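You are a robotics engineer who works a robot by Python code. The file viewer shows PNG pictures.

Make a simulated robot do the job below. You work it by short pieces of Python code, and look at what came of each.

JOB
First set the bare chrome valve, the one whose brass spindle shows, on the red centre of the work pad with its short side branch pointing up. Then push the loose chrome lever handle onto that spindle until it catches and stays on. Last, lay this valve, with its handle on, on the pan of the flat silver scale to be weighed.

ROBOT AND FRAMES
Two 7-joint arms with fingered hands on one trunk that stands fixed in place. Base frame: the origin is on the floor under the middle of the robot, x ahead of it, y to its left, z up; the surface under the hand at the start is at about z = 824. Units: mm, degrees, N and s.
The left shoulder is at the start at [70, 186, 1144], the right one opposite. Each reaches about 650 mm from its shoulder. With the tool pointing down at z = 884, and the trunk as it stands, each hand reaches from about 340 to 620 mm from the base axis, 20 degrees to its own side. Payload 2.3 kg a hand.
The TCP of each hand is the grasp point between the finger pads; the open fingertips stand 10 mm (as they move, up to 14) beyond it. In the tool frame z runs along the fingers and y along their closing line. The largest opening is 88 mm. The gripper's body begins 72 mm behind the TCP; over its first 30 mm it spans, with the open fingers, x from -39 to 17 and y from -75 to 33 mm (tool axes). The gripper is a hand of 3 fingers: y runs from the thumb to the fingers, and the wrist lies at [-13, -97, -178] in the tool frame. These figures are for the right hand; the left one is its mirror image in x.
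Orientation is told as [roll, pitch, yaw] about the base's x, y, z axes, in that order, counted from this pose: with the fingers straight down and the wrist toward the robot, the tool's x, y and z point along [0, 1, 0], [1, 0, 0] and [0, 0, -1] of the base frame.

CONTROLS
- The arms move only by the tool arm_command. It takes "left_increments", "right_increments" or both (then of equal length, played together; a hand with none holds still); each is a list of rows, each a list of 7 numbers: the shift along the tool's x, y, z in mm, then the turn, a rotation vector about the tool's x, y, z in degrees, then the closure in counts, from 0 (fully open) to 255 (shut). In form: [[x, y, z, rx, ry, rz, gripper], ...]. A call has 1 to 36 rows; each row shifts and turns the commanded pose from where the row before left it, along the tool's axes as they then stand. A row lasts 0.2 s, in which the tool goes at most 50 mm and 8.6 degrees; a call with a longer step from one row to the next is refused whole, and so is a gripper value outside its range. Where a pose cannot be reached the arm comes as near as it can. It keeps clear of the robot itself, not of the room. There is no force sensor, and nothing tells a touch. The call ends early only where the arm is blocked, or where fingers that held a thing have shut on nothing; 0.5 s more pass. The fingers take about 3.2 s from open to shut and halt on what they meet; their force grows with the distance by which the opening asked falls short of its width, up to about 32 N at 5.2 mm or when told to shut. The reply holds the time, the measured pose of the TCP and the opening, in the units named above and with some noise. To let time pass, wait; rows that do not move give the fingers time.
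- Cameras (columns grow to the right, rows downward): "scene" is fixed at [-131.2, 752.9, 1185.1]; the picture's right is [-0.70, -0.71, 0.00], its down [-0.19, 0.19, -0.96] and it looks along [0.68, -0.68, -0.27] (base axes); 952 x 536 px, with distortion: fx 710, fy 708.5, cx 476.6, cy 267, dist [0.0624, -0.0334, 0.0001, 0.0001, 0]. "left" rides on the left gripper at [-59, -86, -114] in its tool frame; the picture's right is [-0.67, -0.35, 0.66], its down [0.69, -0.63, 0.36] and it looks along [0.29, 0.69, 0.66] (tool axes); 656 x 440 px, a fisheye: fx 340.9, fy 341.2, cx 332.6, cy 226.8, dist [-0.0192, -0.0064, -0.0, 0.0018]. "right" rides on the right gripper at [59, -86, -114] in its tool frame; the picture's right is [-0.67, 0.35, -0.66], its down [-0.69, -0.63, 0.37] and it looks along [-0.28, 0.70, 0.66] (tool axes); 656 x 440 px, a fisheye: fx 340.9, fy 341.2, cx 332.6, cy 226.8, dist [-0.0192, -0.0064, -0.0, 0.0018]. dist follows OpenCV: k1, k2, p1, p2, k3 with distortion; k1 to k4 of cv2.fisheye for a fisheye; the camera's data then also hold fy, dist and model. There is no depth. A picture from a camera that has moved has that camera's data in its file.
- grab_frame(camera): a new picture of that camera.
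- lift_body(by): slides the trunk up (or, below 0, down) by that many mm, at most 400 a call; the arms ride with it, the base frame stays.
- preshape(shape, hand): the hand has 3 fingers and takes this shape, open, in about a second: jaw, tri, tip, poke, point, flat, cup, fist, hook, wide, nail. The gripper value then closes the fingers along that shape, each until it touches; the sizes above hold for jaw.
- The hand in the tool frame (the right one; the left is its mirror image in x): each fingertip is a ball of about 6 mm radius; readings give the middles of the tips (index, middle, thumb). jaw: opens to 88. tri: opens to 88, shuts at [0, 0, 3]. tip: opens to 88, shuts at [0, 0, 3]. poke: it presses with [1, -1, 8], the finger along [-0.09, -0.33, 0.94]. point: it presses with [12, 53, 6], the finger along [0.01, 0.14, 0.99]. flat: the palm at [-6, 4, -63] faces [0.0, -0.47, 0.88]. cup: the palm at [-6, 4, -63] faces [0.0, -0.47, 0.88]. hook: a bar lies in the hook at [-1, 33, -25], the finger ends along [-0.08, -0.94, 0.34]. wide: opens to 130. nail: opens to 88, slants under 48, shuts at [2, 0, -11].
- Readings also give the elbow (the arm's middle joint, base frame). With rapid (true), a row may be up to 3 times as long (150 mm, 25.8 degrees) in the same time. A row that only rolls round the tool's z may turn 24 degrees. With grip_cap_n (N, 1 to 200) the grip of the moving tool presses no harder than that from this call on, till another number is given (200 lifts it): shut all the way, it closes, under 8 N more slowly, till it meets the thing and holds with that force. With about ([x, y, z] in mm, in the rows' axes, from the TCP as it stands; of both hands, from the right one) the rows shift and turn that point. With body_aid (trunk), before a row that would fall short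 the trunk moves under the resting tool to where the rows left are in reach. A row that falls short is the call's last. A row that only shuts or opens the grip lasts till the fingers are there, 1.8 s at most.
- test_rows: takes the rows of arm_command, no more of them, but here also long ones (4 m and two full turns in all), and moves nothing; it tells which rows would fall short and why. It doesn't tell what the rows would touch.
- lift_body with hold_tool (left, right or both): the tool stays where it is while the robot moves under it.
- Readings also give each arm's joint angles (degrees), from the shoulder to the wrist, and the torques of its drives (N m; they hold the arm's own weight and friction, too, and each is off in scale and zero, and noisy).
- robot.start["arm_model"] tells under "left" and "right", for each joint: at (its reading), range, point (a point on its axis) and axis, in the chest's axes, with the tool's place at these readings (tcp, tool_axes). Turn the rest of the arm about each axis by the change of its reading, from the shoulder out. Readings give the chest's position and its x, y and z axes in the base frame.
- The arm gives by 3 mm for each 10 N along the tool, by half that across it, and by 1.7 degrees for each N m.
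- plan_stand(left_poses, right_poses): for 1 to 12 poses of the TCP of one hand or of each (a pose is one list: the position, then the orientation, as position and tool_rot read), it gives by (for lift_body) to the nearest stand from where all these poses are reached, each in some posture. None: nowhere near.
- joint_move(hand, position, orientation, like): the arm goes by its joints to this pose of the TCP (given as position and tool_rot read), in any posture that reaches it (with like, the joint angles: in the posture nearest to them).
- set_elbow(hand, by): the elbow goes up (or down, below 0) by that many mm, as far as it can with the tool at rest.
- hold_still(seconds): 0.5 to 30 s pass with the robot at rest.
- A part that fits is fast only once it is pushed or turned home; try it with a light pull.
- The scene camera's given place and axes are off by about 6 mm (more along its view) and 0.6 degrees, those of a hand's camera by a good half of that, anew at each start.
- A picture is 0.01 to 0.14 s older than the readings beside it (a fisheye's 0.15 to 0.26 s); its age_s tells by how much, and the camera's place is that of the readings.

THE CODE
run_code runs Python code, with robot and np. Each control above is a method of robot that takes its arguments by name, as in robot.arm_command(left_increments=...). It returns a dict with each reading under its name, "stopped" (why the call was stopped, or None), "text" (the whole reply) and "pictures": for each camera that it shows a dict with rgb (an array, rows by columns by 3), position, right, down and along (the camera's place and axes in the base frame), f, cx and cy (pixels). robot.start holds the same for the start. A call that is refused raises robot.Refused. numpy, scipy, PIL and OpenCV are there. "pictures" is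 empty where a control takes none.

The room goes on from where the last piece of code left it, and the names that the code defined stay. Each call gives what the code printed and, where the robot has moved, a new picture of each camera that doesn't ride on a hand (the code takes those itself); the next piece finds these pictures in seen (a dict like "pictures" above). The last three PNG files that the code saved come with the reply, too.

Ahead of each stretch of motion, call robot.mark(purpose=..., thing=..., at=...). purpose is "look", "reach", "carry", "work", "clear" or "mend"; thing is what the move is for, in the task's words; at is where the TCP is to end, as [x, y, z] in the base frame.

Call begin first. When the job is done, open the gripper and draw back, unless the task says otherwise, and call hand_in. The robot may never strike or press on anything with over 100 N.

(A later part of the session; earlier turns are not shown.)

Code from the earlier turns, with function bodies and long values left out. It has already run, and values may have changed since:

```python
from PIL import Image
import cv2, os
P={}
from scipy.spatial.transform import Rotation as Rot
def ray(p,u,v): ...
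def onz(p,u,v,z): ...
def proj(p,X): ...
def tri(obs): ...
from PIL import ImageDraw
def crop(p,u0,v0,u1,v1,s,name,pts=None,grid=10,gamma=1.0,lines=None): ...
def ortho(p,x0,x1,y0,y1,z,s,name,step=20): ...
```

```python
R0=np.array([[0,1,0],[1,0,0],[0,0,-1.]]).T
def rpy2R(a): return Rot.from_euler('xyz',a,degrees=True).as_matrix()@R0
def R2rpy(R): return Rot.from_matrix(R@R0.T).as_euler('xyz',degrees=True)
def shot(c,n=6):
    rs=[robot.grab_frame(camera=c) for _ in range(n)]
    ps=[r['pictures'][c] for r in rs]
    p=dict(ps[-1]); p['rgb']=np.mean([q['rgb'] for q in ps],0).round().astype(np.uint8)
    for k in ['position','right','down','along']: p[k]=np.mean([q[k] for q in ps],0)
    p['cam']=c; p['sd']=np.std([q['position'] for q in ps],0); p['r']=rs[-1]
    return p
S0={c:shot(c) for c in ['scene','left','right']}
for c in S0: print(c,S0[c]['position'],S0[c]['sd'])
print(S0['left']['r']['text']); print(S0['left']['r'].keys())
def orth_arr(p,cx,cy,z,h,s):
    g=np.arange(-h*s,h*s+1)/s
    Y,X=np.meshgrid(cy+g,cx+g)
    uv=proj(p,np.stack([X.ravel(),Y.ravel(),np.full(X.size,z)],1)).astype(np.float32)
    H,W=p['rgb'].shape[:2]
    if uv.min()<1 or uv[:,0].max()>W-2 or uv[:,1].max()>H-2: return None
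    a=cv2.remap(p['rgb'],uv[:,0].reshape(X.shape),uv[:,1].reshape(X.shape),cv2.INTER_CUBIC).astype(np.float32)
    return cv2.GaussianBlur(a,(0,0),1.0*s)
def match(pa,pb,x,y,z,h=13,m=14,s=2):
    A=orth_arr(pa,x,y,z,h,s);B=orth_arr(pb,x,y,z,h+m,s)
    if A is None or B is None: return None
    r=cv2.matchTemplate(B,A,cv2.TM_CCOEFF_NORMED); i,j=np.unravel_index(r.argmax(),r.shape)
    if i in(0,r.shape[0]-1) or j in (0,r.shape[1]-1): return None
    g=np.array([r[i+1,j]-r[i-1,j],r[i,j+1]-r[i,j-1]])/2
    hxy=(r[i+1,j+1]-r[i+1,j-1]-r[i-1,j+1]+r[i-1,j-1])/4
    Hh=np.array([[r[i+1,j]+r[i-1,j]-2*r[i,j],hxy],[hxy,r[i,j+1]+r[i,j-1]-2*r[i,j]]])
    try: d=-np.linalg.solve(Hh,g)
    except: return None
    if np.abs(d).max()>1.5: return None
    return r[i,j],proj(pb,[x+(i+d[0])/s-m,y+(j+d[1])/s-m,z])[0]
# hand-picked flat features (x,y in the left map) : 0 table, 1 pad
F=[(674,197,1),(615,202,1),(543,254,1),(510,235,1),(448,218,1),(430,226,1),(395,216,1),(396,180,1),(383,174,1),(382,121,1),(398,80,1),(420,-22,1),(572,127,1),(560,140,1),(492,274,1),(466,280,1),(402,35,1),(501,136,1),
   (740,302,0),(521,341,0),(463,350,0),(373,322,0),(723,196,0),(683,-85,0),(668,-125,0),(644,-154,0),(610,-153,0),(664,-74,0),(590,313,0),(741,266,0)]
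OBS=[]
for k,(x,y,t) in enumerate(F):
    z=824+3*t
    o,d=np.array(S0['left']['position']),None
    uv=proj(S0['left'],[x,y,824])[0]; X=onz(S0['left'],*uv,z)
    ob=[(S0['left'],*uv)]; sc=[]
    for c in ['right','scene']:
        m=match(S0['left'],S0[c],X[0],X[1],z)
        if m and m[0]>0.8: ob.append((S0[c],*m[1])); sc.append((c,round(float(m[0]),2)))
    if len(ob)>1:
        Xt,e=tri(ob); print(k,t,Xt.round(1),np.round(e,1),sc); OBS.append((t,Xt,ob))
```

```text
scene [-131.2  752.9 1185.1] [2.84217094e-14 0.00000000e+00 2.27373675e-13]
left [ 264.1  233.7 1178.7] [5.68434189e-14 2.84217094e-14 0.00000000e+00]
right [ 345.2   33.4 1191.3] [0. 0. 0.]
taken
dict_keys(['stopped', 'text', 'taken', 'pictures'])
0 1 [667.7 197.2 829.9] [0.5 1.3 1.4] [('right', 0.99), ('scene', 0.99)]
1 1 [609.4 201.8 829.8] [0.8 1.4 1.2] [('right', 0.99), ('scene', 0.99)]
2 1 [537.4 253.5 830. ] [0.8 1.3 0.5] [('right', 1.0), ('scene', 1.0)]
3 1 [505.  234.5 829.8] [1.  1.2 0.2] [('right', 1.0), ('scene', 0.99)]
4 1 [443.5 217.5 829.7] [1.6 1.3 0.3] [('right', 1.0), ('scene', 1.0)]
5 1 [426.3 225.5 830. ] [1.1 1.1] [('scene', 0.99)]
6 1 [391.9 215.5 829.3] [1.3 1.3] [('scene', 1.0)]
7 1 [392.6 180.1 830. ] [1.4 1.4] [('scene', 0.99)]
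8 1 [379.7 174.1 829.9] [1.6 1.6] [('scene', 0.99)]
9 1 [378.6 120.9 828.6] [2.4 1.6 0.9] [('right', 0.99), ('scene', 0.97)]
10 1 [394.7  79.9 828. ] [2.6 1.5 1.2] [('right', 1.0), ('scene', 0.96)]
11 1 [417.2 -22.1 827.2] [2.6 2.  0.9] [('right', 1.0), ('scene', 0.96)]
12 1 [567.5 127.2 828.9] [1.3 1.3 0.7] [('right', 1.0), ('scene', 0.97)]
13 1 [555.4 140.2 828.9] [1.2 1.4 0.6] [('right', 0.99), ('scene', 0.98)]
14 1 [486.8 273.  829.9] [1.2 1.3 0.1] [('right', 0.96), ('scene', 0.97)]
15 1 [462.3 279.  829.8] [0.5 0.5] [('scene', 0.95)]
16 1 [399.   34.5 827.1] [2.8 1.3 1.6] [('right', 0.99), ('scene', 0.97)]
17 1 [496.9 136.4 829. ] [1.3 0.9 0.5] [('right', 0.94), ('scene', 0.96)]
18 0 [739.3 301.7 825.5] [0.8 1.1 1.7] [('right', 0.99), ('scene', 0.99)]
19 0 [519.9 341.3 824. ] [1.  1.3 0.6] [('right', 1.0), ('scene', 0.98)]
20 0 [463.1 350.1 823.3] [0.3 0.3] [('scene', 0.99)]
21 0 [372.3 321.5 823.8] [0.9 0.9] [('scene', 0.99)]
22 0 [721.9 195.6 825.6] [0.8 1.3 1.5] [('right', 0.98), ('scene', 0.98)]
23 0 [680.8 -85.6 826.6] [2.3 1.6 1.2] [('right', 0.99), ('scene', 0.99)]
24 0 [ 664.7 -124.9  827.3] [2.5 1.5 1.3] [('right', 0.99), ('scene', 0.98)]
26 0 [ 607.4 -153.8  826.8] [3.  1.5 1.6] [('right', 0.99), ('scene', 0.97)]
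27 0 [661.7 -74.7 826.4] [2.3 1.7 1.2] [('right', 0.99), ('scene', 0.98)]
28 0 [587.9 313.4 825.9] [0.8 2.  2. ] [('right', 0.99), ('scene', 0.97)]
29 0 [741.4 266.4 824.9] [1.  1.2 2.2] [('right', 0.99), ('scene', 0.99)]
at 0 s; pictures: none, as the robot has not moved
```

```python
from scipy.optimize import least_squares
from scipy.sparse import lil_matrix
CAL={c:np.zeros(6) for c in ['scene','left','right']}
def cal(p,C=None,extra=None):
    d=(C or CAL)[p['cam']]
    if extra is not None: d=d+extra
    elif C is None and 'extra' in p: d=d+p['extra']
    M=np.stack([p['right'],p['down'],p['along']],1)
    q=dict(p); q['position']=p['position']+M@d[:3]
    M2=M@Rot.from_rotvec(np.radians(d[3:])).as_matrix()
    q['right'],q['down'],q['along']=M2.T
    return q
def bundle(OBS,verbose=True):
    global ZT,ZP
    pics=[]
    for t,X,ob in OBS:
        for p,u,v in ob:
            if not any(p is q for q in pics): pics.append(p)
    idx=[[] for _ in pics]; uv=[[] for _ in pics]
    for i,(t,X,ob) in enumerate(OBS):
        for p,u,v in ob:
            j=[k for k,q in enumerate(pics) if q is p][0]; idx[j].append(i); uv[j].append((u,v))
    T=np.array([o[0] for o in OBS]); n=len(pics)
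    def res(x):
        C={c:x[6*i:6*i+6] for i,c in enumerate(['scene','left','right'])}
        zt,zp=x[18:20]; E=x[20:20+6*n].reshape(n,6); X=x[20+6*n:].reshape(-1,3)
        r=[C['scene']/[3,3,6,.35,.35,.35],C['left']/[2,2,3,.2,.2,.2],C['right']/[2,2,3,.2,.2,.2],[(zt-824)/2],(E/[.4,.4,.4,.1,.1,.1]).ravel()]
        r.append(np.where(T==2,0,(X[:,2]-np.where(T==1,zp,zt))/0.4))
        for j,p in enumerate(pics):
            r.append(((proj(cal(p,C,E[j]),X[idx[j]])-uv[j])/0.35).ravel())
        return np.concatenate(r)
    x0=np.concatenate([CAL['scene'],CAL['left'],CAL['right'],[824,829],np.zeros(6*n),np.array([o[1] for o in OBS]).ravel()])
    s=least_squares(res,x0,loss='soft_l1',f_scale=2)
    x=s.x
    for i,c in enumerate(['scene','left','right']): CAL[c]=x[6*i:6*i+6]
    ZT,ZP=x[18:20]; E=x[20:20+6*n].reshape(n,6); X=x[20+6*n:].reshape(-1,3)
    for j,p in enumerate(pics): p['extra']=E[j]
    for i in range(len(OBS)): OBS[i]=(OBS[i][0],X[i],OBS[i][2])
    sd=np.sqrt(np.diag(np.linalg.pinv(s.jac.T@s.jac)))
    if verbose:
        for i,c in enumerate(CAL): print(c,CAL[c].round(2),sd[6*i:6*i+6].round(2))
        print('zt,zp',ZT,ZP,sd[18:20])
        for j,p in enumerate(pics): print(p['cam'],len(idx[j]),'rms',np.sqrt(np.mean((proj(cal(p),X[idx[j]])-uv[j])**2)).round(2),E[j].round(2))
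np.set_printoptions(suppress=True,linewidth=160)
bundle(OBS)
sc,l0,r0=[cal(S0[c]) for c in ['scene','left','right']]
crop(sc,220,385,330,465,10,'a.png')
crop(l0,320,305,380,355,16,'b.png')
crop(sc,370,195,550,275,7,'c.png')
print('handle corners')
print(tri([(l0,516.8,148.5),(r0,102.3,206),(sc,487,331)]))
print(tri([(l0,537,149.5),(r0,98,228)]))
print(tri([(l0,539,129),(r0,126,234.5),(sc,509,326.5)]))
print(tri([(l0,540.5,162.5),(sc,508,342),(r0,86.5,231.5)]))
```

```text
scene [-0.98 -1.41  3.17 -0.19 -0.01 -0.23] [2.11 1.64 4.27 0.12 0.16 0.12]
left [ 0.13 -0.39 -4.32 -0.06 -0.04 -0.07] [1.45 1.51 1.89 0.14 0.13 0.13]
right [-0.82 -0.55  0.55  0.01  0.23  0.04] [1.73 1.56 1.85 0.14 0.18 0.14]
zt,zp 822.8618038749905 827.3790004141898 [1.73876573 1.71872183]
left 29 rms 0.11 [ 0.01 -0.02 -0.06 -0.02 -0.01 -0.02]
right 22 rms 0.16 [-0.03 -0.02  0.01  0.    0.05  0.01]
scene 29 rms 0.23 [-0.02 -0.02  0.01 -0.01 -0.   -0.02]
handle corners
(array([481.74450189, 125.34993128, 847.76451494]), [0.5094923234768237, 0.9355724074484393, 0.43018423421419866])
(array([460.94416228, 110.79872401, 847.11869026]), [0.4636796142282073, 0.46367961422810194])
(array([480.21574824,  85.1472399 , 843.78407635]), [0.797113148063067, 0.6198265636582017, 0.3704110096161601])
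(array([450.71892001, 118.58921414, 839.57914204]), [0.10166323872446018, 0.05244405672636376, 0.13986295851864822])
at 0 s; pictures: a.png, b.png, c.png
```

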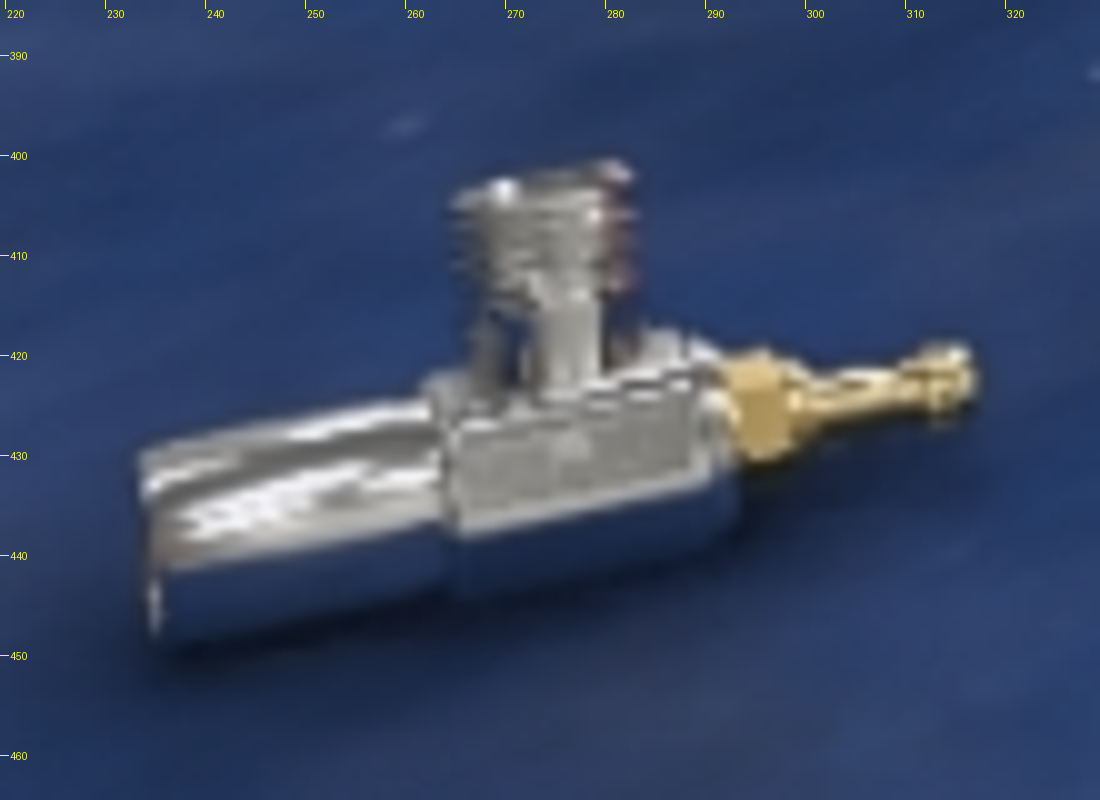

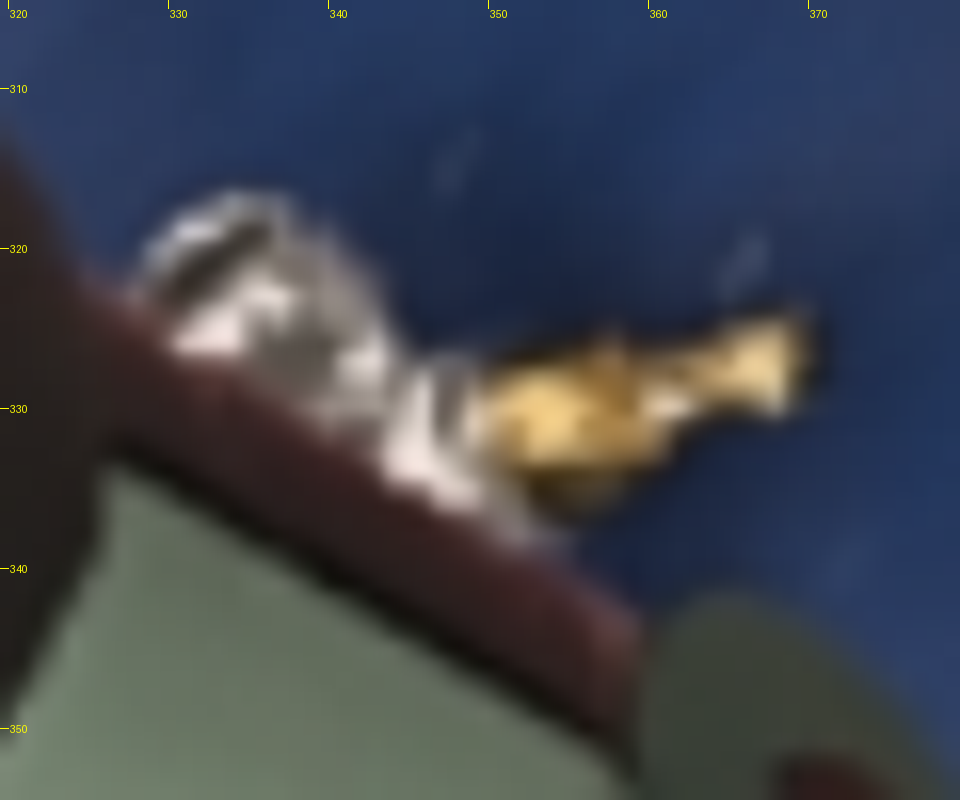

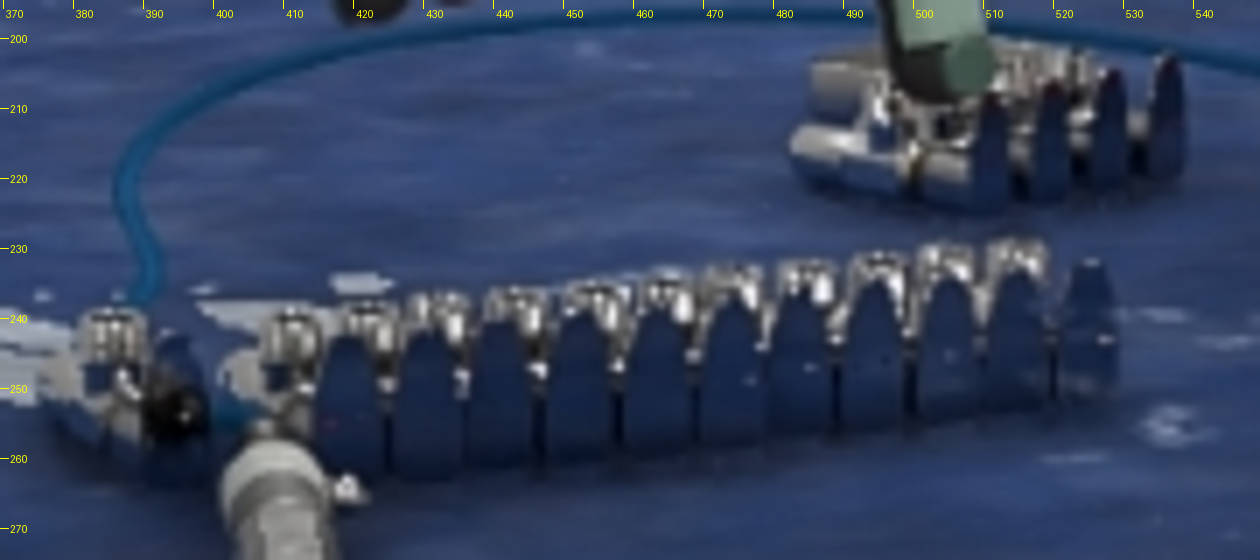

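```python
print('tip',tri([(sc,316.5,422.3),(l0,369,327)]))
print('nut',tri([(sc,296,426.5),(l0,354,331.5)]))
print('branch top',tri([(sc,273.5,404),(l0,335.5,322.5)]))
for z in (832,833.5):
  print(z,[onz(sc,u,v,z).round(1) for u,v in [(234.5,439),(263,433),(291,427.5),(300,425.7),(316.5,422.3)]])
AM=robot.start['arm_model']
CH0=np.array(robot.start['chest position']); CA=np.array(robot.start['chest axes']).T
def fk(hand,q,lift=0,full=False):
    m=AM[hand]; R=np.eye(3); t=np.zeros(3); pts=[]
    for i in range(7):
        a=np.array(m['axis'][i]); a/=np.linalg.norm(a); p=np.array(m['point'][i])
        pts.append(R@p+t)
        th=np.radians(q[i]-m['at'][i]); K=np.array([[0,-a[2],a[1]],[a[2],0,-a[0]],[-a[1],a[0],0]])
        Ri=np.eye(3)+np.sin(th)*K+(1-np.cos(th))*K@K
        t=t+R@(p-Ri@p); R=R@Ri
    c=CH0+[0,0,lift]
    X=CA@(R@np.array(m['tcp'])+t)+c; Rt=CA@R@np.array(m['tool_axes']).T
    if full: return X,Rt,np.array(pts)@CA.T+c
    return X,Rt
def ik(hand,X,R,lift=0,q0=None,w=0.02):
    m=AM[hand]; lo,hi=np.array(m['range']).T; q0=np.array(m['at'] if q0 is None else q0,float)
    def res(q):
        x,r=fk(hand,q,lift)
        return np.concatenate([x-X,np.degrees(Rot.from_matrix(r@R.T).as_rotvec())*3,w*(q-q0)*0.3,w*60*((q-(lo+hi)/2)/((hi-lo)/2))**5])
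    s=least_squares(res,np.clip(q0,lo+3.1,hi-3.1),bounds=(lo+3,hi-3),max_nfev=60)
    return s.x,np.linalg.norm(s.fun[:6])
print(fk('left',AM['left']['at']),fk('right',AM['right']['at']))
def ori(yaw,lean=0,tilt=0):
    # lean>0: wrist goes toward the tool's +x side (left at yaw 0); tilt>0: wrist goes farther back and lower
    return Rot.from_euler('z',yaw,degrees=True).as_matrix()@Rot.from_euler('y',-tilt,degrees=True).as_matrix()@Rot.from_euler('x',-lean,degrees=True).as_matrix()@R0
print(ori(0,30)@[0,0,-100],ori(0,0,30)@[0,0,-100])
for lift in (0,-60,-120):
    print('lift',lift)
    for nm,h,X,R in [('pick%d'%y,'left',[465,436,858],ori(y)) for y in (-24,30,66,90)]+[('set','left',[515,175,863],ori(-90)),('set-60','left',[515,175,863],ori(-66)),('handle','left',[468,118,841],ori(-90)),('handle5','left',[468,118,841],ori(-90,-8)),('ins','left',[515,230,841],ori(0)),('hold','right',[515,150,839],ori(0,-45))]:
        q,e=ik(h,np.array(X,float),R,lift); print(nm,q.round(0),round(e,1),fk(h,q,lift,True)[2][3].round(0))
```

```text
tip (array([451.72502436, 404.68633739, 832.61129556]), [0.3607377169121594, 0.36073771691213946])
nut (array([458.53842605, 425.09206541, 833.99458647]), [1.6195577533806291, 1.6195577533806362])
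branch top (array([477.8655869 , 435.19179276, 853.5756281 ]), [1.1389553854163585, 1.1389553854165204])
832 [array([479.4, 478.4, 832. ]), array([470.6, 453.2, 832. ]), array([460.9, 428. , 832. ]), array([457.8, 419.7, 832. ]), array([452.1, 404.1, 832. ])]
833.5 [array([476.9, 479.5, 833.5]), array([468. , 454.5, 833.5]), array([458.4, 429.4, 833.5]), array([455.3, 421.1, 833.5]), array([449.7, 405.6, 833.5])]
(array([ 345.94831,  290.4714 , 1066.17046]), array([[ 0.00070246,  1.00003065,  0.00340012],
       [ 1.00000038, -0.000694  , -0.0002015 ],
       [-0.00020205,  0.0034004 , -1.00003123]])) (array([ 426.03611,  -24.7347 , 1078.49421]), array([[-0.00069262,  1.00003011,  0.00320036],
       [ 1.00000162,  0.00070584,  0.00099854],
       [ 0.00100369,  0.00319928, -1.00003137]]))
[ 0.         50.         86.60254038] [-50.           0.          86.60254038]
lift 0
pick-24 [  79.   41.  -18.   12. -113.   62.   93.] 2.3 [ 232.  341. 1088.]
pick30 [103.  17. -36.  70. -76.  22.  98.] 0.0 [ 284.  265. 1174.]
pick66 [106.  20. -14.  65. -53. -21.  92.] 0.0 [ 281.  272. 1180.]
pick90 [ 97.  19. -10.  44. -39. -46.  97.] 0.0 [ 287.  264. 1146.]
set [  82.    7.  -29.   12. -112.   78.   67.] 21.9 [ 291.  227. 1093.]
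set-60 [  88.    3.  -33.   30. -102.   68.   76.] 0.0 [ 298.  211. 1118.]
handle [  91.   -3.  -22.   40. -114.   70.   58.] 0.0 [ 300.  182. 1125.]
handle5 [ 100.   -2.  -12.   59. -115.   56.   41.] 0.0 [ 300.  184. 1160.]
ins [106.  -0. -15.  77. -59.  16.  64.] 0.0 [ 297.  191. 1185.]
hold [  62.  -20.   85.   15.   97.   11. -142.] 0.8 [ 253.  -87. 1045.]
lift -60
pick-24 [ 97.  34. -44.  33. -98.  69.  86.] 0.0 [ 252.  327. 1089.]
pick30 [114.  13. -42.  77. -88.  26. 110.] 0.0 [ 279.  251. 1155.]
pick66 [ 96.  -8. -69.  79. -90.  33. 169.] 13.9 [ 300.  177. 1097.]
pick90 [110.  18. -13.  53. -39. -49.  94.] 0.0 [ 282.  261. 1135.]
set [  90.    8.  -26.   12. -117.   85.   72.] 15.9 [ 296.  228. 1063.]
set-60 [ 102.    1.  -30.   42. -108.   70.   75.] 0.0 [ 298.  203. 1112.]
handle [ 105.   -4.  -18.   52. -120.   71.   58.] 0.0 [ 297.  178. 1120.]
handle5 [ 112.   -2.  -11.   67. -118.   58.   45.] 0.0 [ 291.  182. 1149.]
ins [119.   2. -11.  84. -81.  12.  80.] 0.0 [ 281.  200. 1175.]
hold [ 76.  -6.  75.  48.  55.  19. -81.] 0.0 [ 288. -138. 1024.]
lift -120
pick-24 [ 108.   32.  -49.   36. -103.   73.   90.] 0.0 [ 251.  322. 1066.]
pick30 [119.   7. -53.  78. -97.  36. 122.] 0.0 [ 274.  231. 1120.]
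pick66 [130.  21. -16.  73. -47. -33.  75.] 0.0 [ 247.  273. 1141.]
pick90 [120.  17. -15.  55. -37. -55.  89.] 0.0 [ 270.  259. 1111.]
set [  98.    9.  -22.   12. -123.   91.   77.] 15.0 [ 296.  229. 1033.]
set-60 [ 111.    1.  -31.   44. -112.   75.   80.] 0.0 [ 291.  200. 1086.]
handle [ 115.   -4.  -17.   55. -123.   75.   63.] 0.0 [ 287.  177. 1099.]
handle5 [ 122.   -3.  -12.   70. -122.   64.   51.] 0.0 [ 276.  179. 1126.]
ins [ 129.   -3.  -17.   87. -107.   18.  110.] 0.0 [ 262.  182. 1150.]
hold [ 88.  -3.  73.  58.  62.  24. -77.] 0.0 [ 297. -151. 1010.]
at 0 s; pictures: none, as the robot has not moved
```

```python
def vframe(yaw,roll=0,pitch=0):
    return Rot.from_euler('ZYX',[yaw,pitch,roll],degrees=True).as_matrix()  # x: to spindle, z: branch
def circ(c,a,b,r,n=24,ph=0):
    t=np.linspace(0,2*np.pi,n+1)+ph; return np.array(c)+r*(np.outer(np.cos(t),a)+np.outer(np.sin(t),b))
ex,ey,ez=np.eye(3)
def valve_lines(o,R,H=29):
    L=[circ([x,0,0],ey,ez,r) for x,r in [(-40,10),(-13,10),(21,6.5),(39,4)]]
    L+=[circ([x,0,0],ey,ez,11.7,6) for x in (-13,13)]
    L+=[circ([0,0,z],ex,ey,8.5) for z in (H,)]
    L+=[np.array([[-40,0,0],[39,0,0]]),np.array([[0,0,0],[0,0,H]])]
    return [l@R.T+o for l in L]
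ims=[]
for roll in (0,-30,-60):
    L=valve_lines(np.array([464.7,441.2,832.6]),vframe(-110,roll))
    a=crop(sc,225,390,325,455,6,'t.png',lines=[proj(sc,l) for l in L])
    b=crop(l0,315,300,380,339,10,'t.png',lines=[proj(l0,l) for l in L])
    ims.append(np.hstack([np.array(a),np.array(b)]))
os.remove('t.png')
Image.fromarray(np.vstack(ims)).save('a.png')
```

```text
at 0 s; pictures: a.png
```

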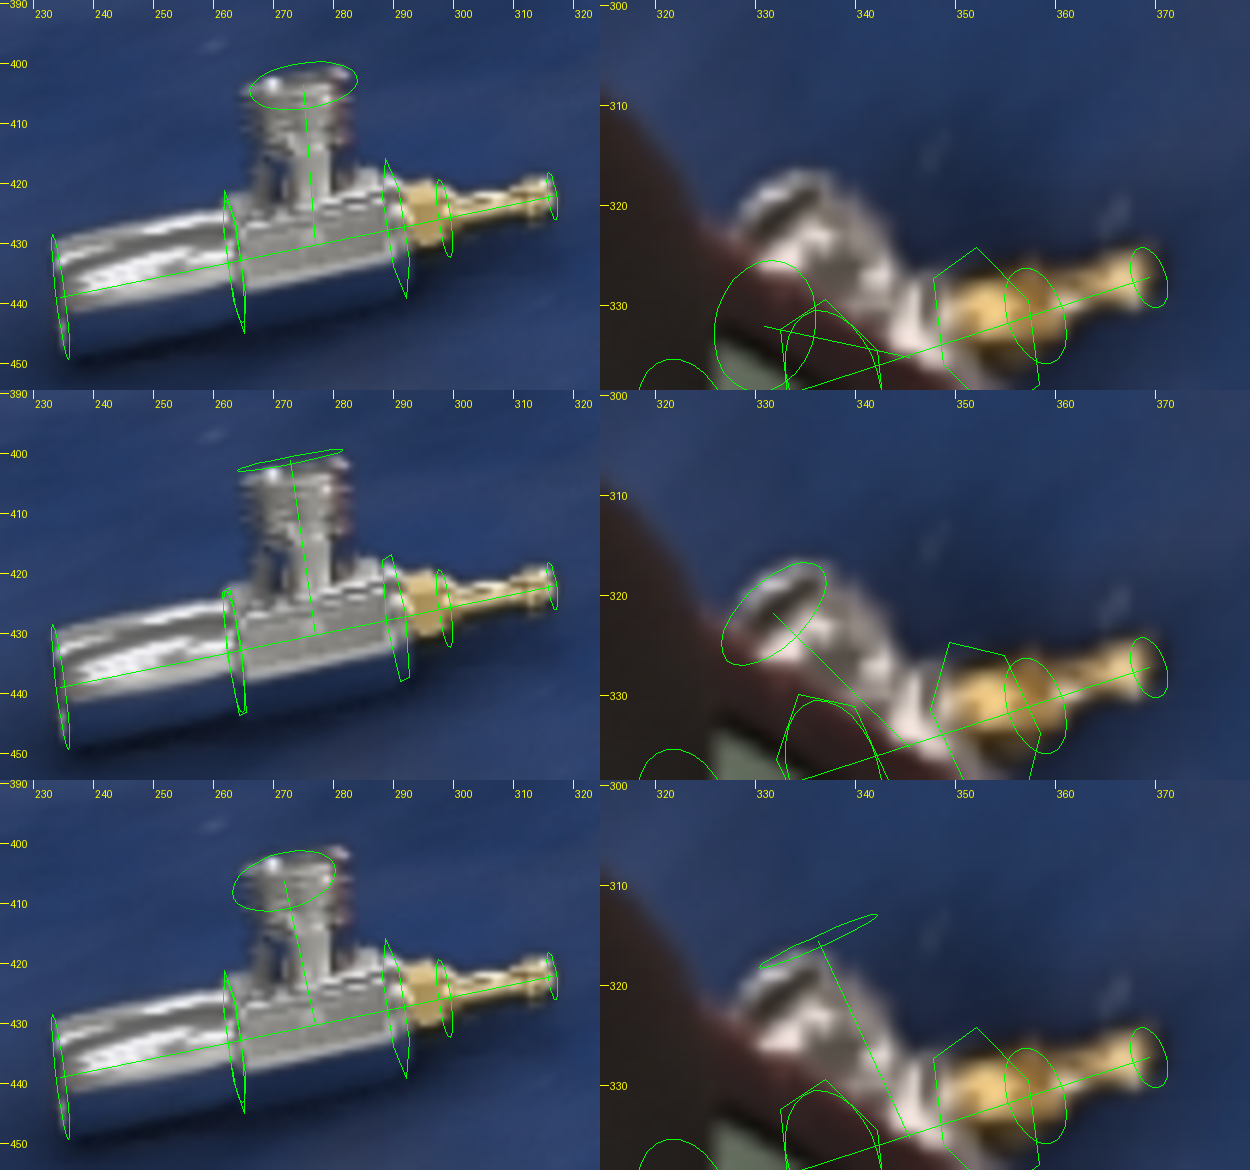

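```python
CMD={h:(np.array(robot.start[h+'_position'],float),rpy2R(robot.start[h+'_tool_rot'])) for h in ('left','right')}
def hand_lines(h,X,R):
    m=1 if h=='right' else -1
    w=np.array([-13*m,-97,-178.]); a=np.array([0,.608,.794]); b=np.cross(a,ex)
    L=[circ(w+a*s,ex,b,r) for s,r in [(0,30),(25,32),(55,34),(65,38),(82,38)]]
    c=np.array([59*m,-86,-114.]); rr=np.array([-.67,.35*m,-.66*m]); dd=np.array([-.69*m,-.63,.37]); al=np.array([-.28*m,.70,.66])
    for s in (0,-22): L.append(circ(c+al*s,rr,dd,19,4,np.pi/4))
    L.append(np.array([w+a*72,c-al*11]))
    return [l@R.T+X for l in L]
L=hand_lines('left',*CMD['left'])+hand_lines('right',*CMD['right'])
crop(sc,400,0,720,220,4,'a.png',lines=[proj(sc,l) for l in L],grid=20)
crop(sc,400,0,720,220,4,'b.png',grid=20)
H0=np.array([468,118,841.])
for lift in (-60,-100,-140):
    print('lift',lift)
    for nm,h,X,R in [('pick','left',[473,464,839],ori(-20,-15,-5)),('pick','left',[473,464,839],ori(-20,-20,-5)),('set','left',[485,165,845],ori(-25,-15,25)),('regrip','left',[487,168,843],ori(-25,33,-5)),('hold','left',[487,168,845],ori(-25,33,25)),
                     ('h10','right',H0,ori(90,10,0)),('h8,8','right',H0,ori(90,8,8)),('h14','right',H0,ori(90,14,0)),('ins','right',[452,90,843],ori(-25,12,-8))]:
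        q,e=ik(h,np.array(X,float)-[4.5,0,0],R,lift); print(nm,q.round(0),round(e,1),fk(h,q,lift,True)[2][3].round(0))
for lean in (0,4,8,12):
    print(lean,robot.plan_stand(right_poses=[list(H0)+list(R2rpy(ori(90,lean,0)))])['text'])
```

```text
lift -60
pick [101.  26. -45.  50. -95.  50.  72.] 0.0 [ 269.  300. 1106.]
pick [106.  25. -40.  59. -94.  41.  61.] 0.0 [ 269.  294. 1123.]
set [118.  -0.  -5. 115. -16.  61.  -9.] 0.0 [ 283.  186. 1171.]
regrip [ 103.    6.  -25.   57. -101.   66.  109.] 0.0 [ 296.  219. 1112.]
hold [101.  18. -12.  72. -82.  71.  64.] 0.0 [ 287.  262. 1104.]
h10 [ 93. -16.  51.  36. -24. -41. -68.] 0.0 [ 286. -107. 1078.]
h8,8 [ 93. -12.  45.  39.  -3. -38. -82.] 0.0 [ 291. -121. 1077.]
h14 [ 97. -14.  46.  47. -20. -31. -67.] 0.0 [ 289. -114. 1095.]
ins [ 81. -20.  90.  48.  52.  91. -91.] 29.2 [ 275.  -86. 1050.]
lift -100
pick [108.  24. -49.  53. -98.  53.  74.] 0.0 [ 268.  294. 1092.]
pick [112.  21. -47.  62. -95.  46.  65.] 0.0 [ 269.  284. 1105.]
set [128.  -1.  -5. 119. -18.  56.  -7.] 0.0 [ 264.  183. 1167.]
regrip [ 110.    5.  -26.   62. -104.   68.  111.] 0.0 [ 291.  215. 1102.]
hold [111.  18. -14.  79. -84.  70.  66.] 0.0 [ 280.  261. 1100.]
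h10 [100. -14.  50.  41. -20. -43. -65.] 0.0 [ 287. -112. 1068.]
h8,8 [101. -11.  45.  45.  -0. -39. -79.] 0.0 [ 291. -126. 1069.]
h14 [105. -13.  46.  50. -18. -34. -65.] 0.0 [ 286. -117. 1084.]
ins [ 88. -20.  90.  49.  59.  94. -92.] 28.1 [ 277.  -86. 1036.]
lift -140
pick [ 113.   22.  -54.   53. -101.   58.   79.] 0.0 [ 264.  289. 1072.]
pick [117.  19. -52.  62. -99.  51.  70.] 0.0 [ 266.  277. 1085.]
set [138.  -2.  -6. 122. -20.  50.  -3.] 0.0 [ 240.  179. 1158.]
regrip [ 117.    4.  -27.   64. -106.   71.  115.] 0.0 [ 283.  212. 1087.]
hold [120.  17. -16.  83. -87.  70.  70.] 0.0 [ 270.  258. 1091.]
h10 [106. -14.  51.  41. -19. -47. -63.] 0.0 [ 283. -113. 1051.]
h8,8 [107. -11.  45.  46.   1. -42. -76.] 0.0 [ 287. -128. 1054.]
h14 [111. -13.  47.  51. -16. -38. -63.] 0.0 [ 281. -119. 1067.]
ins [ 95. -20.  90.  49.  65.  96. -93.] 28.4 [ 277.  -86. 1023.]
0 by: None
4 by: None
8 by: None
12 by: None
at 0 s; pictures: scene, a.png, b.png
```

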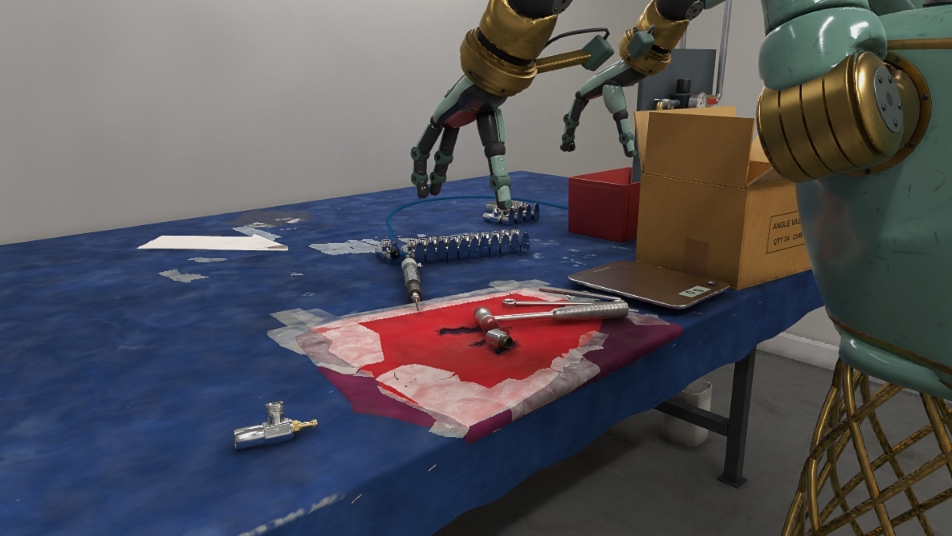

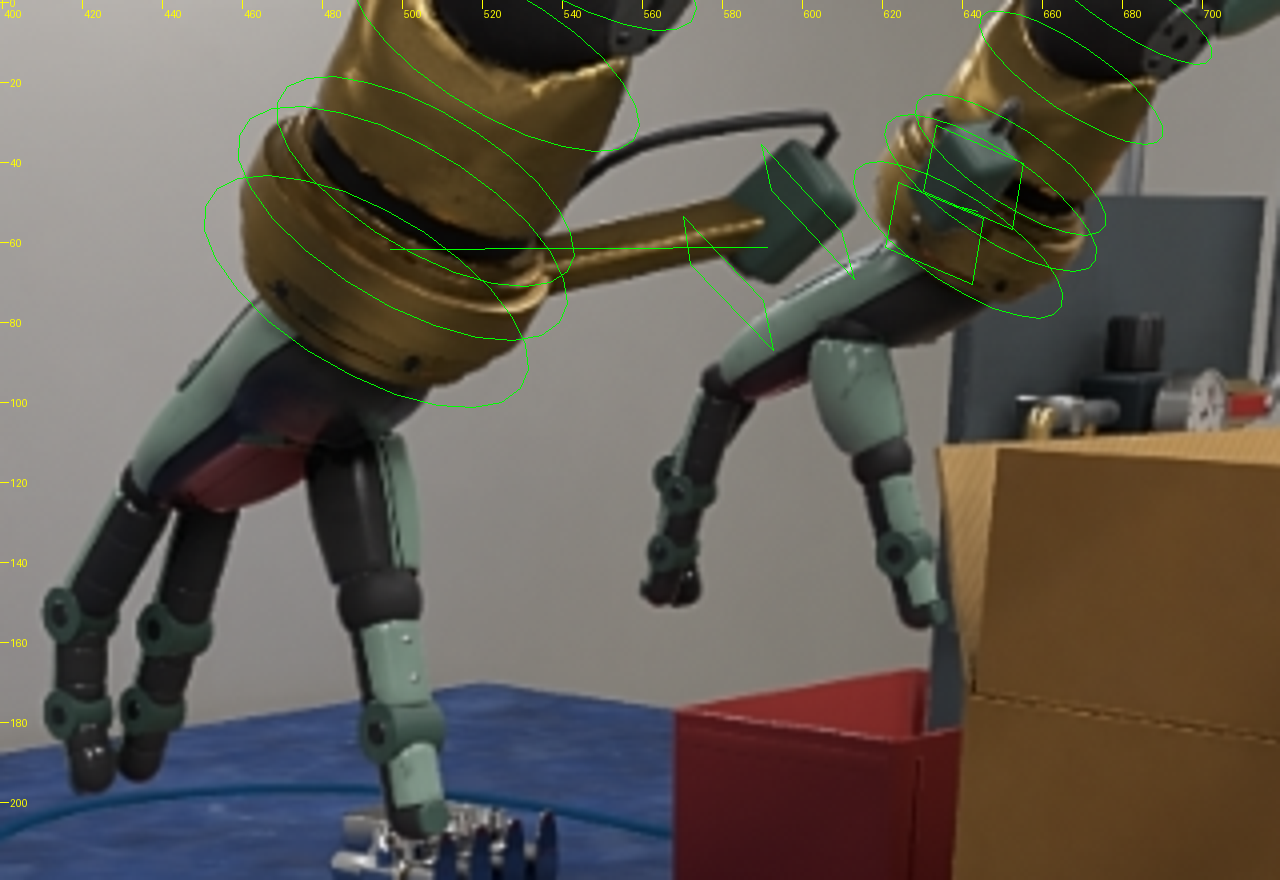

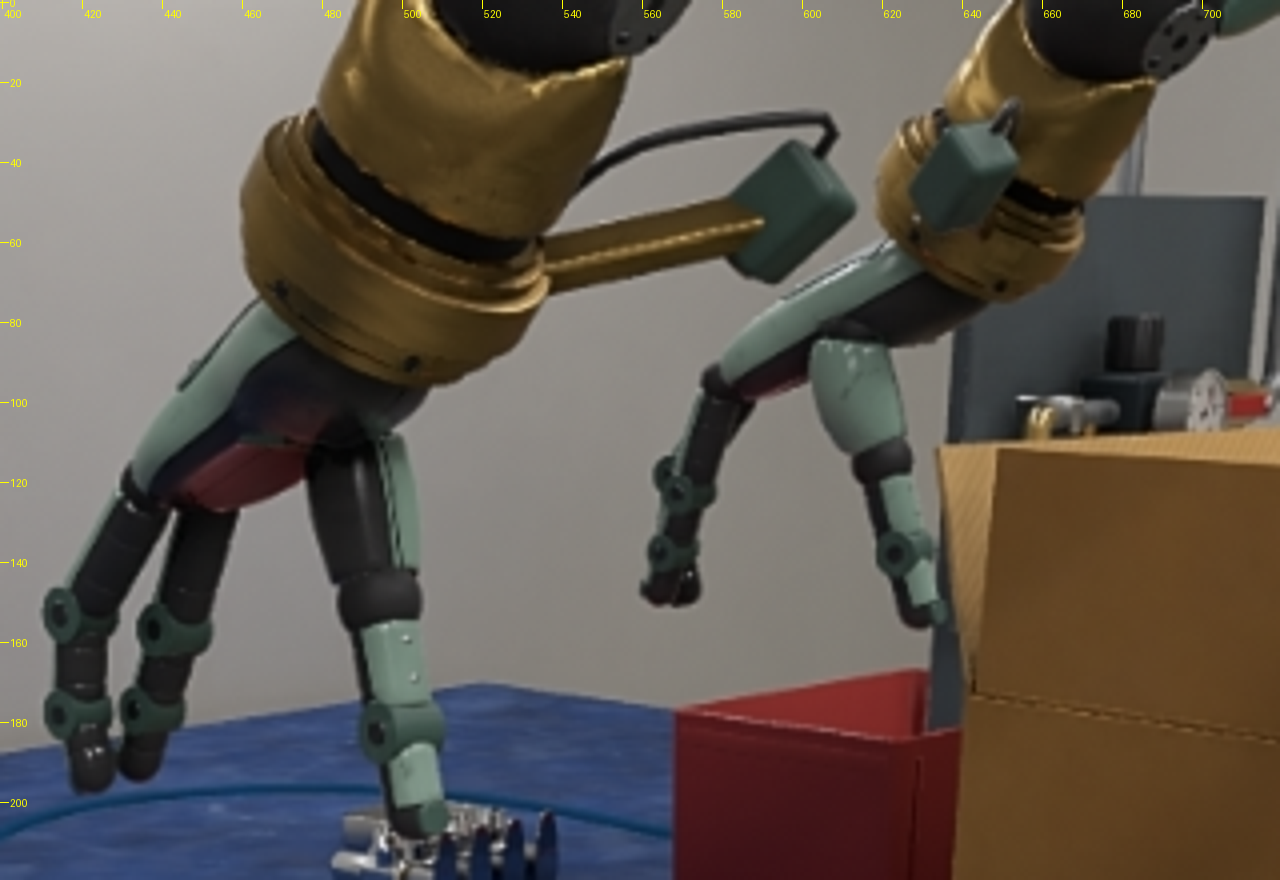

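```python
import time
def ps(h,X,R):
    return robot.plan_stand(**{h+'_poses':[[float(v) for v in list(X)+list(R2rpy(R))]]})['text']
def inc(a,b,g):
    return [float(v) for v in list(a[1].T@(np.array(b[0],float)-a[0]))+list(np.degrees(Rot.from_matrix(a[1].T@b[1]).as_rotvec()))]+[float(g)]
t0=time.time()
for lean,tilt in ((16,0),(20,0),(25,0),(30,0),(10,10),(15,10),(5,20),(10,20)):
    print('R',lean,tilt,ps('right',H0,ori(90,lean,tilt)))
for yaw,lean in ((-90,0),(-90,5),(-90,-5),(90,0),(90,10),(90,20)):
    print('L',yaw,lean,ps('left',H0,ori(yaw,lean,0)))
print(time.time()-t0)
print(robot.test_rows(right_increments=[inc(CMD['right'],(H0,ori(90,14,0)),0)])['text'])
print(robot.test_rows(right_increments=[inc(CMD['right'],(H0,ori(90,22,0)),0)])['text'])
print(robot.test_rows(left_increments=[inc(CMD['left'],(H0,ori(-90,-3,0)),0)])['text'])
print(robot.test_rows(left_increments=[inc(CMD['left'],(H0,ori(90,10,0)),0)])['text'])
print(robot.test_rows(left_increments=[inc(CMD['left'],([473,464,839],ori(-20,-18,-5)),0)])['text'])
```

```text
R 16 0 by: -100.0
R 20 0 by: -100.0
R 25 0 by: -100.0
R 30 0 by: -100.0
R 10 10 by: None
R 15 10 by: -100.0
R 5 20 by: None
R 10 20 by: -200.0
L -90 0 by: -100.0
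L -90 5 by: None
L -90 -5 by: -100.0
L 90 0 by: None
L 90 10 by: -100.0
L 90 20 by: -100.0
0.9179906845092773
right hand would fall short: row 1 (row 1: joint 7 at its end (1 is at the shoulder); short by 69.0 mm and 23.0 degrees; another posture of the arm reaches the last pose; with body_aid the robot looks for a place from which the rows are in reach)
right fingertips at the last pose, as now bent (base frame): [[462.0, 166.0, 838.0], [476.0, 167.0, 840.0], [466.0, 67.0, 840.0]]
every row is in reach
right fingertips at the last pose, as now bent (base frame): [[462.0, 166.0, 837.0], [476.0, 167.0, 842.0], [467.0, 67.0, 840.0]]
every row is in reach
left fingertips at the last pose, as now bent (base frame): [[461.0, 67.0, 839.0], [475.0, 66.0, 838.0], [466.0, 166.0, 840.0]]
left hand would fall short: row 1 (row 1: the arm would meet the robot's body; short by 223.0 mm and 66.0 degrees; another posture of the arm reaches the last pose; with body_aid the robot looks for a place from which the rows are in reach)
left fingertips at the last pose, as now bent (base frame): [[471.0, 165.0, 840.0], [458.0, 166.0, 836.0], [466.0, 66.0, 840.0]]
every row is in reach
left fingertips at the last pose, as now bent (base frame): [[515.0, 441.0, 831.0], [521.0, 454.0, 834.0], [424.0, 479.0, 842.0]]
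at 0 s; pictures: scene
```

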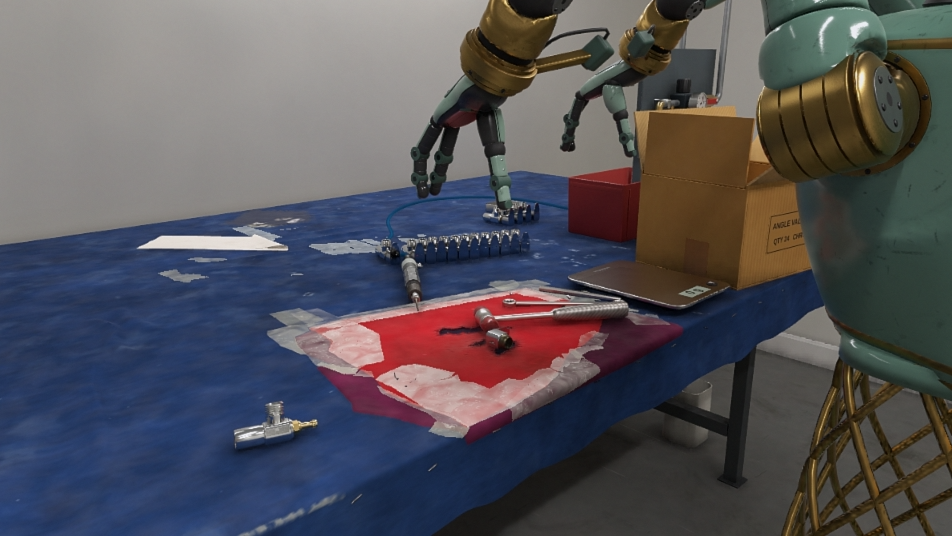

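```python
def dirv(a): return np.array([np.cos(np.radians(a)),np.sin(np.radians(a)),0])
def mul(A,B): return (A[0]+A[1]@np.array(B[0],float),A[1]@B[1])
def inv(A): return (-A[1].T@A[0],A[1].T)
def up(A,d): return (A[0]+np.array([0,0,d]) if np.isscalar(d) else A[0]+np.array(d),A[1])
def back(A,d): return (A[0]-A[1][:,2]*d,A[1])
def grasp(pt,R): return (np.array(pt,float)-3*R[:,2],R)
def spheres(h,A):
    m=1 if h=='right' else -1
    w=np.array([-13*m,-97,-178.]); a=np.array([0,.608,.794]); c=np.array([59*m,-86,-114.]); al=np.array([-.28*m,.70,.66])
    S=[(w+a*s,r) for s,r in [(0,30),(25,30),(55,33),(75,35),(100,24)]]+[(c-al*11,19),(c-al*26,6)]
    S+=[(w+a*72+(c-al*11-w-a*72)*t,9) for t in (.5,.65,.8)]+[(w+a*55+(c-al*28-w-a*55)*t,6) for t in (.5,.65,.8)]
    S+=[(np.array([-6*m,5,-75]),24),(np.array([-5*m,30,-55]),22),(np.array([0,-35,-65]),15),(np.array([0,-33,-40]),10),(np.array([0,-26,-18]),9),(np.array([7*m,30,-22]),8),(np.array([-12*m,30,-22]),8)]
    return np.array([s[0] for s in S])@A[1].T+A[0],np.array([s[1] for s in S])
def gap(L,R_):
    a,ra=spheres('left',L);b,rb=spheres('right',R_)
    D=np.linalg.norm(a[:,None]-b[None],axis=2)-ra[:,None]-rb[None]
    return round(D.min(),1),[int(i) for i in np.unravel_index(D.argmin(),D.shape)]
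def test(Ls=None,Rs=None,dz=0,g=170):
    kw={}
    for h,W in (('left',Ls),('right',Rs)):
        if W is None: continue
        a=CMD[h]; rows=[]
        for b in W:
            b=a if b is None else up(b,dz); rows.append(inc(a,b,g)); a=b
        kw[h+'_increments']=rows
    return '\n'.join(l for l in robot.test_rows(**kw)['text'].split('\n') if 'fingertips' not in l)
V0=(np.array([464.7,441.2,832.8]),vframe(-110,-30))
for phi in (105,115):
  for tilt,lean in ((8,0),(12,0),(12,5),(15,0)):
    G=grasp([0,0,21.5],ori(180,lean,tilt))
    V1=(np.array([506,163,839.3]),vframe(phi,0))
    A,B=mul(V0,G),mul(V1,G); Hh=(H0,ori(-90,-3,0))
    print(phi,tilt,lean)
    for T in (A,B): 
        q,e=ik('left',T[0]-[4.5,0,0],T[1],-120); print('  ',q.round(0),round(e,1))
    print('  ',test([back(A,50),A,up(A,50),up(B,50),B,up(B,30),up(Hh,50),Hh],None,120))
```

```text
105 8 0
   [ 97.  13. -10.  21. -45. -74.  56.] 0.1
   [ 111.    4.  -26.   46. -111.   80.   69.] 0.0
   left hand would fall short: row 1, 2, 3, 4 (row 1: the arm would meet the robot's body; short by 133.0 mm and 49.0 degrees; another posture of the arm reaches the last pose; with body_aid the robot looks for a place from which the rows are in reach)
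105 12 0
   [104.  10. -15.  37. -48. -66.  64.] 0.0
   [ 110.    6.  -24.   46. -109.   81.   67.] 0.0
   left hand would fall short: row 1, 2, 3, 4 (row 1: the arm would meet the robot's body; short by 130.0 mm and 48.0 degrees; another posture of the arm reaches the last pose; with body_aid the robot looks for a place from which the rows are in reach)
105 12 5
   [110.  10. -16.  49. -49. -57.  71.] 0.0
   [ 101.    9.  -26.   27. -107.   89.   79.] 0.0
   left hand would fall short: row 1, 2, 3, 4 (row 1: the arm would meet the robot's body; short by 124.0 mm and 45.0 degrees; another posture of the arm reaches the last pose; with body_aid the robot looks for a place from which the rows are in reach)
105 15 0
   [106.   8. -16.  45. -51. -62.  70.] 0.0
   [ 109.    8.  -22.   46. -108.   82.   65.] 0.0
   left hand would fall short: row 1, 2, 3, 4 (row 1: the arm would meet the robot's body; short by 131.0 mm and 49.0 degrees; another posture of the arm reaches the last pose; with body_aid the robot looks for a place from which the rows are in reach)
115 8 0
   [ 97.  13. -10.  21. -45. -74.  56.] 0.1
   [ 118.    3.  -23.   61. -109.   69.   68.] 0.0
   left hand would fall short: row 1, 2, 3, 4 (row 1: the arm would meet the robot's body; short by 133.0 mm and 49.0 degrees; another posture of the arm reaches the last pose; with body_aid the robot looks for a place from which the rows are in reach)
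115 12 0
   [104.  10. -15.  37. -48. -66.  64.] 0.0
   [ 118.    5.  -22.   63. -107.   70.   65.] 0.0
   left hand would fall short: row 1, 2, 3, 4 (row 1: the arm would meet the robot's body; short by 130.0 mm and 48.0 degrees; another posture of the arm reaches the last pose; with body_aid the robot looks for a place from which the rows are in reach)
115 12 5
   [110.  10. -16.  49. -49. -57.  71.] 0.0
   [ 113.    6.  -24.   52. -107.   77.   73.] 0.0
   left hand would fall short: row 1, 2, 3, 4 (row 1: the arm would meet the robot's body; short by 124.0 mm and 45.0 degrees; another posture of the arm reaches the last pose; with body_aid the robot looks for a place from which the rows are in reach)
115 15 0
   [106.   8. -16.  45. -51. -62.  70.] 0.0
   [ 118.    6.  -21.   63. -105.   71.   62.] 0.0
   left hand would fall short: row 1, 2, 3, 4 (row 1: the arm would meet the robot's body; short by 131.0 mm and 49.0 degrees; another posture of the arm reaches the last pose; with body_aid the robot looks for a place from which the rows are in reach)
at 0 s; pictures: scene
```

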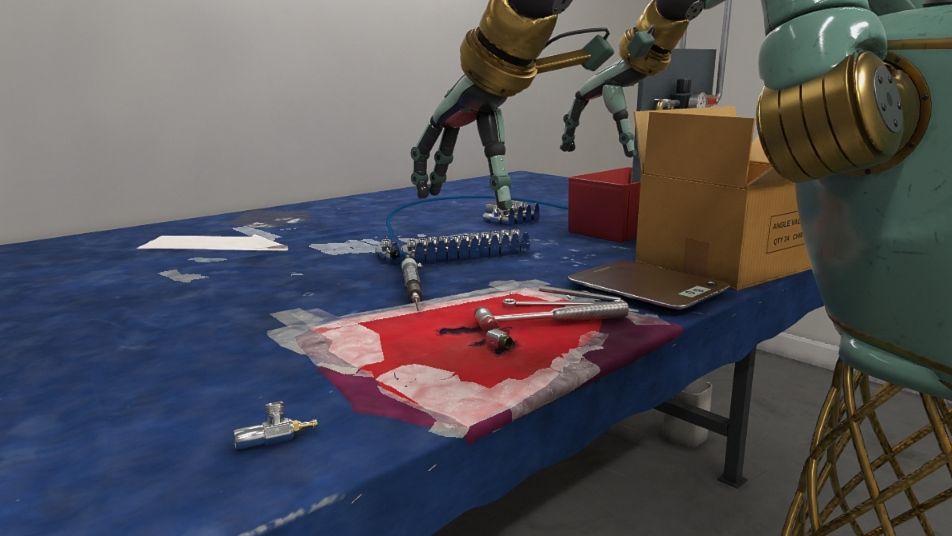

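```python
def short(s): return s.replace('hand would fall short: ','').replace('another posture of the arm reaches the last pose; ','').replace('with body_aid the robot looks for a place from which the rows are in reach','').replace('(1 is at the shoulder)','')
V1=(np.array([506,163,839.3]),vframe(112,0))
for dz in (0,60,120):
  for dy in (0,-20):
    G=grasp([0,0,21.5],ori(180+dy,4 if dy==0 else -10,12))
    A,B=mul(V0,G),mul(V1,G)
    print(dz,dy,R2rpy(A[1]).round(0),R2rpy(B[1]).round(0))
    for M in ([(np.array([420,370,930.]),ori(0))],[(np.array([430,380,930.]),ori(20,-30,10))],[(np.array([430,380,930.]),ori(40,0,0))],[(np.array([420,380,930.]),ori(0,-35,20))]):
        print('  ',short(test(M+[back(A,40),A,up(A,50),up(B,50),B,up(B,30),up(Hh,50),Hh],None,dz)))
```

```text
0 0 [ 27. -10.  64.] [ -4. -12. -68.]
   left row 3 (row 3: the arm is stretched; short by 10.0 mm and 0.0 degrees; )
   left row 3 (row 3: the arm is stretched; short by 21.0 mm and 1.0 degrees; )
   left row 2, 3 (row 2: the arm is stretched; short by 3.0 mm and 1.0 degrees; )
   left row 3 (row 3: the arm is stretched; short by 10.0 mm and 0.0 degrees; )
0 -20 [38. -1. 47.] [ 10. -12. -88.]
   left row 2, 3 (row 2: the arm is stretched; short by 3.0 mm and 2.0 degrees; )
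   left row 2, 3 (row 2: the arm is stretched; short by 6.0 mm and 2.0 degrees; )
   left row 2, 3 (row 2: the arm is stretched; short by 4.0 mm and 2.0 degrees; )
   left row 2, 3, 7, 8, 9 (row 2: the arm is stretched; short by 3.0 mm and 1.0 degrees; )
60 0 [ 27. -10.  64.] [ -4. -12. -68.]
   left row 2, 3, 4, 5 (row 2: joint 7 at its end ; short by 25.0 mm and 19.0 degrees; )
   left row 1 (row 1: the arm would meet the robot's body; short by 57.0 mm and 16.0 degrees; )
   left row 2, 3, 4, 5 (row 2: joint 2, 7 at its end ; short by 40.0 mm and 18.0 degrees; )
   left row 2, 5, 6, 7, 8, 9 (row 2: joint 2 at its end ; short by 43.0 mm and 30.0 degrees; )
60 -20 [38. -1. 47.] [ 10. -12. -88.]
   left row 2, 3, 4, 5 (row 2: joint 7 at its end ; short by 15.0 mm and 9.0 degrees; )
   left row 1 (row 1: the arm would meet the robot's body; short by 57.0 mm and 16.0 degrees; )
   left row 2, 3, 4, 5 (row 2: joint 7 at its end ; short by 31.0 mm and 14.0 degrees; )
   every row is in reach
120 0 [ 27. -10.  64.] [ -4. -12. -68.]
   left row 2, 3, 4, 5, 8 (row 2: joint 7 at its end ; short by 23.0 mm and 17.0 degrees; )
   left row 1 (row 1: the arm would meet the robot's body; short by 25.0 mm and 8.0 degrees; )
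   left row 2, 3, 4, 5, 8 (row 2: joint 7 at its end ; short by 38.0 mm and 17.0 degrees; )
   left row 2, 5, 6, 7, 8, 9 (row 2: the arm would meet the robot's body; short by 67.0 mm and 46.0 degrees; )
120 -20 [38. -1. 47.] [ 10. -12. -88.]
   left row 2, 3, 4, 8 (row 2: joint 7 at its end ; short by 12.0 mm and 7.0 degrees; )
   left row 1 (row 1: the arm would meet the robot's body; short by 25.0 mm and 8.0 degrees; )
   left row 2, 3, 4, 8 (row 2: joint 7 at its end ; short by 23.0 mm and 10.0 degrees; )
   every row is in reach
at 0 s; pictures: scene
```

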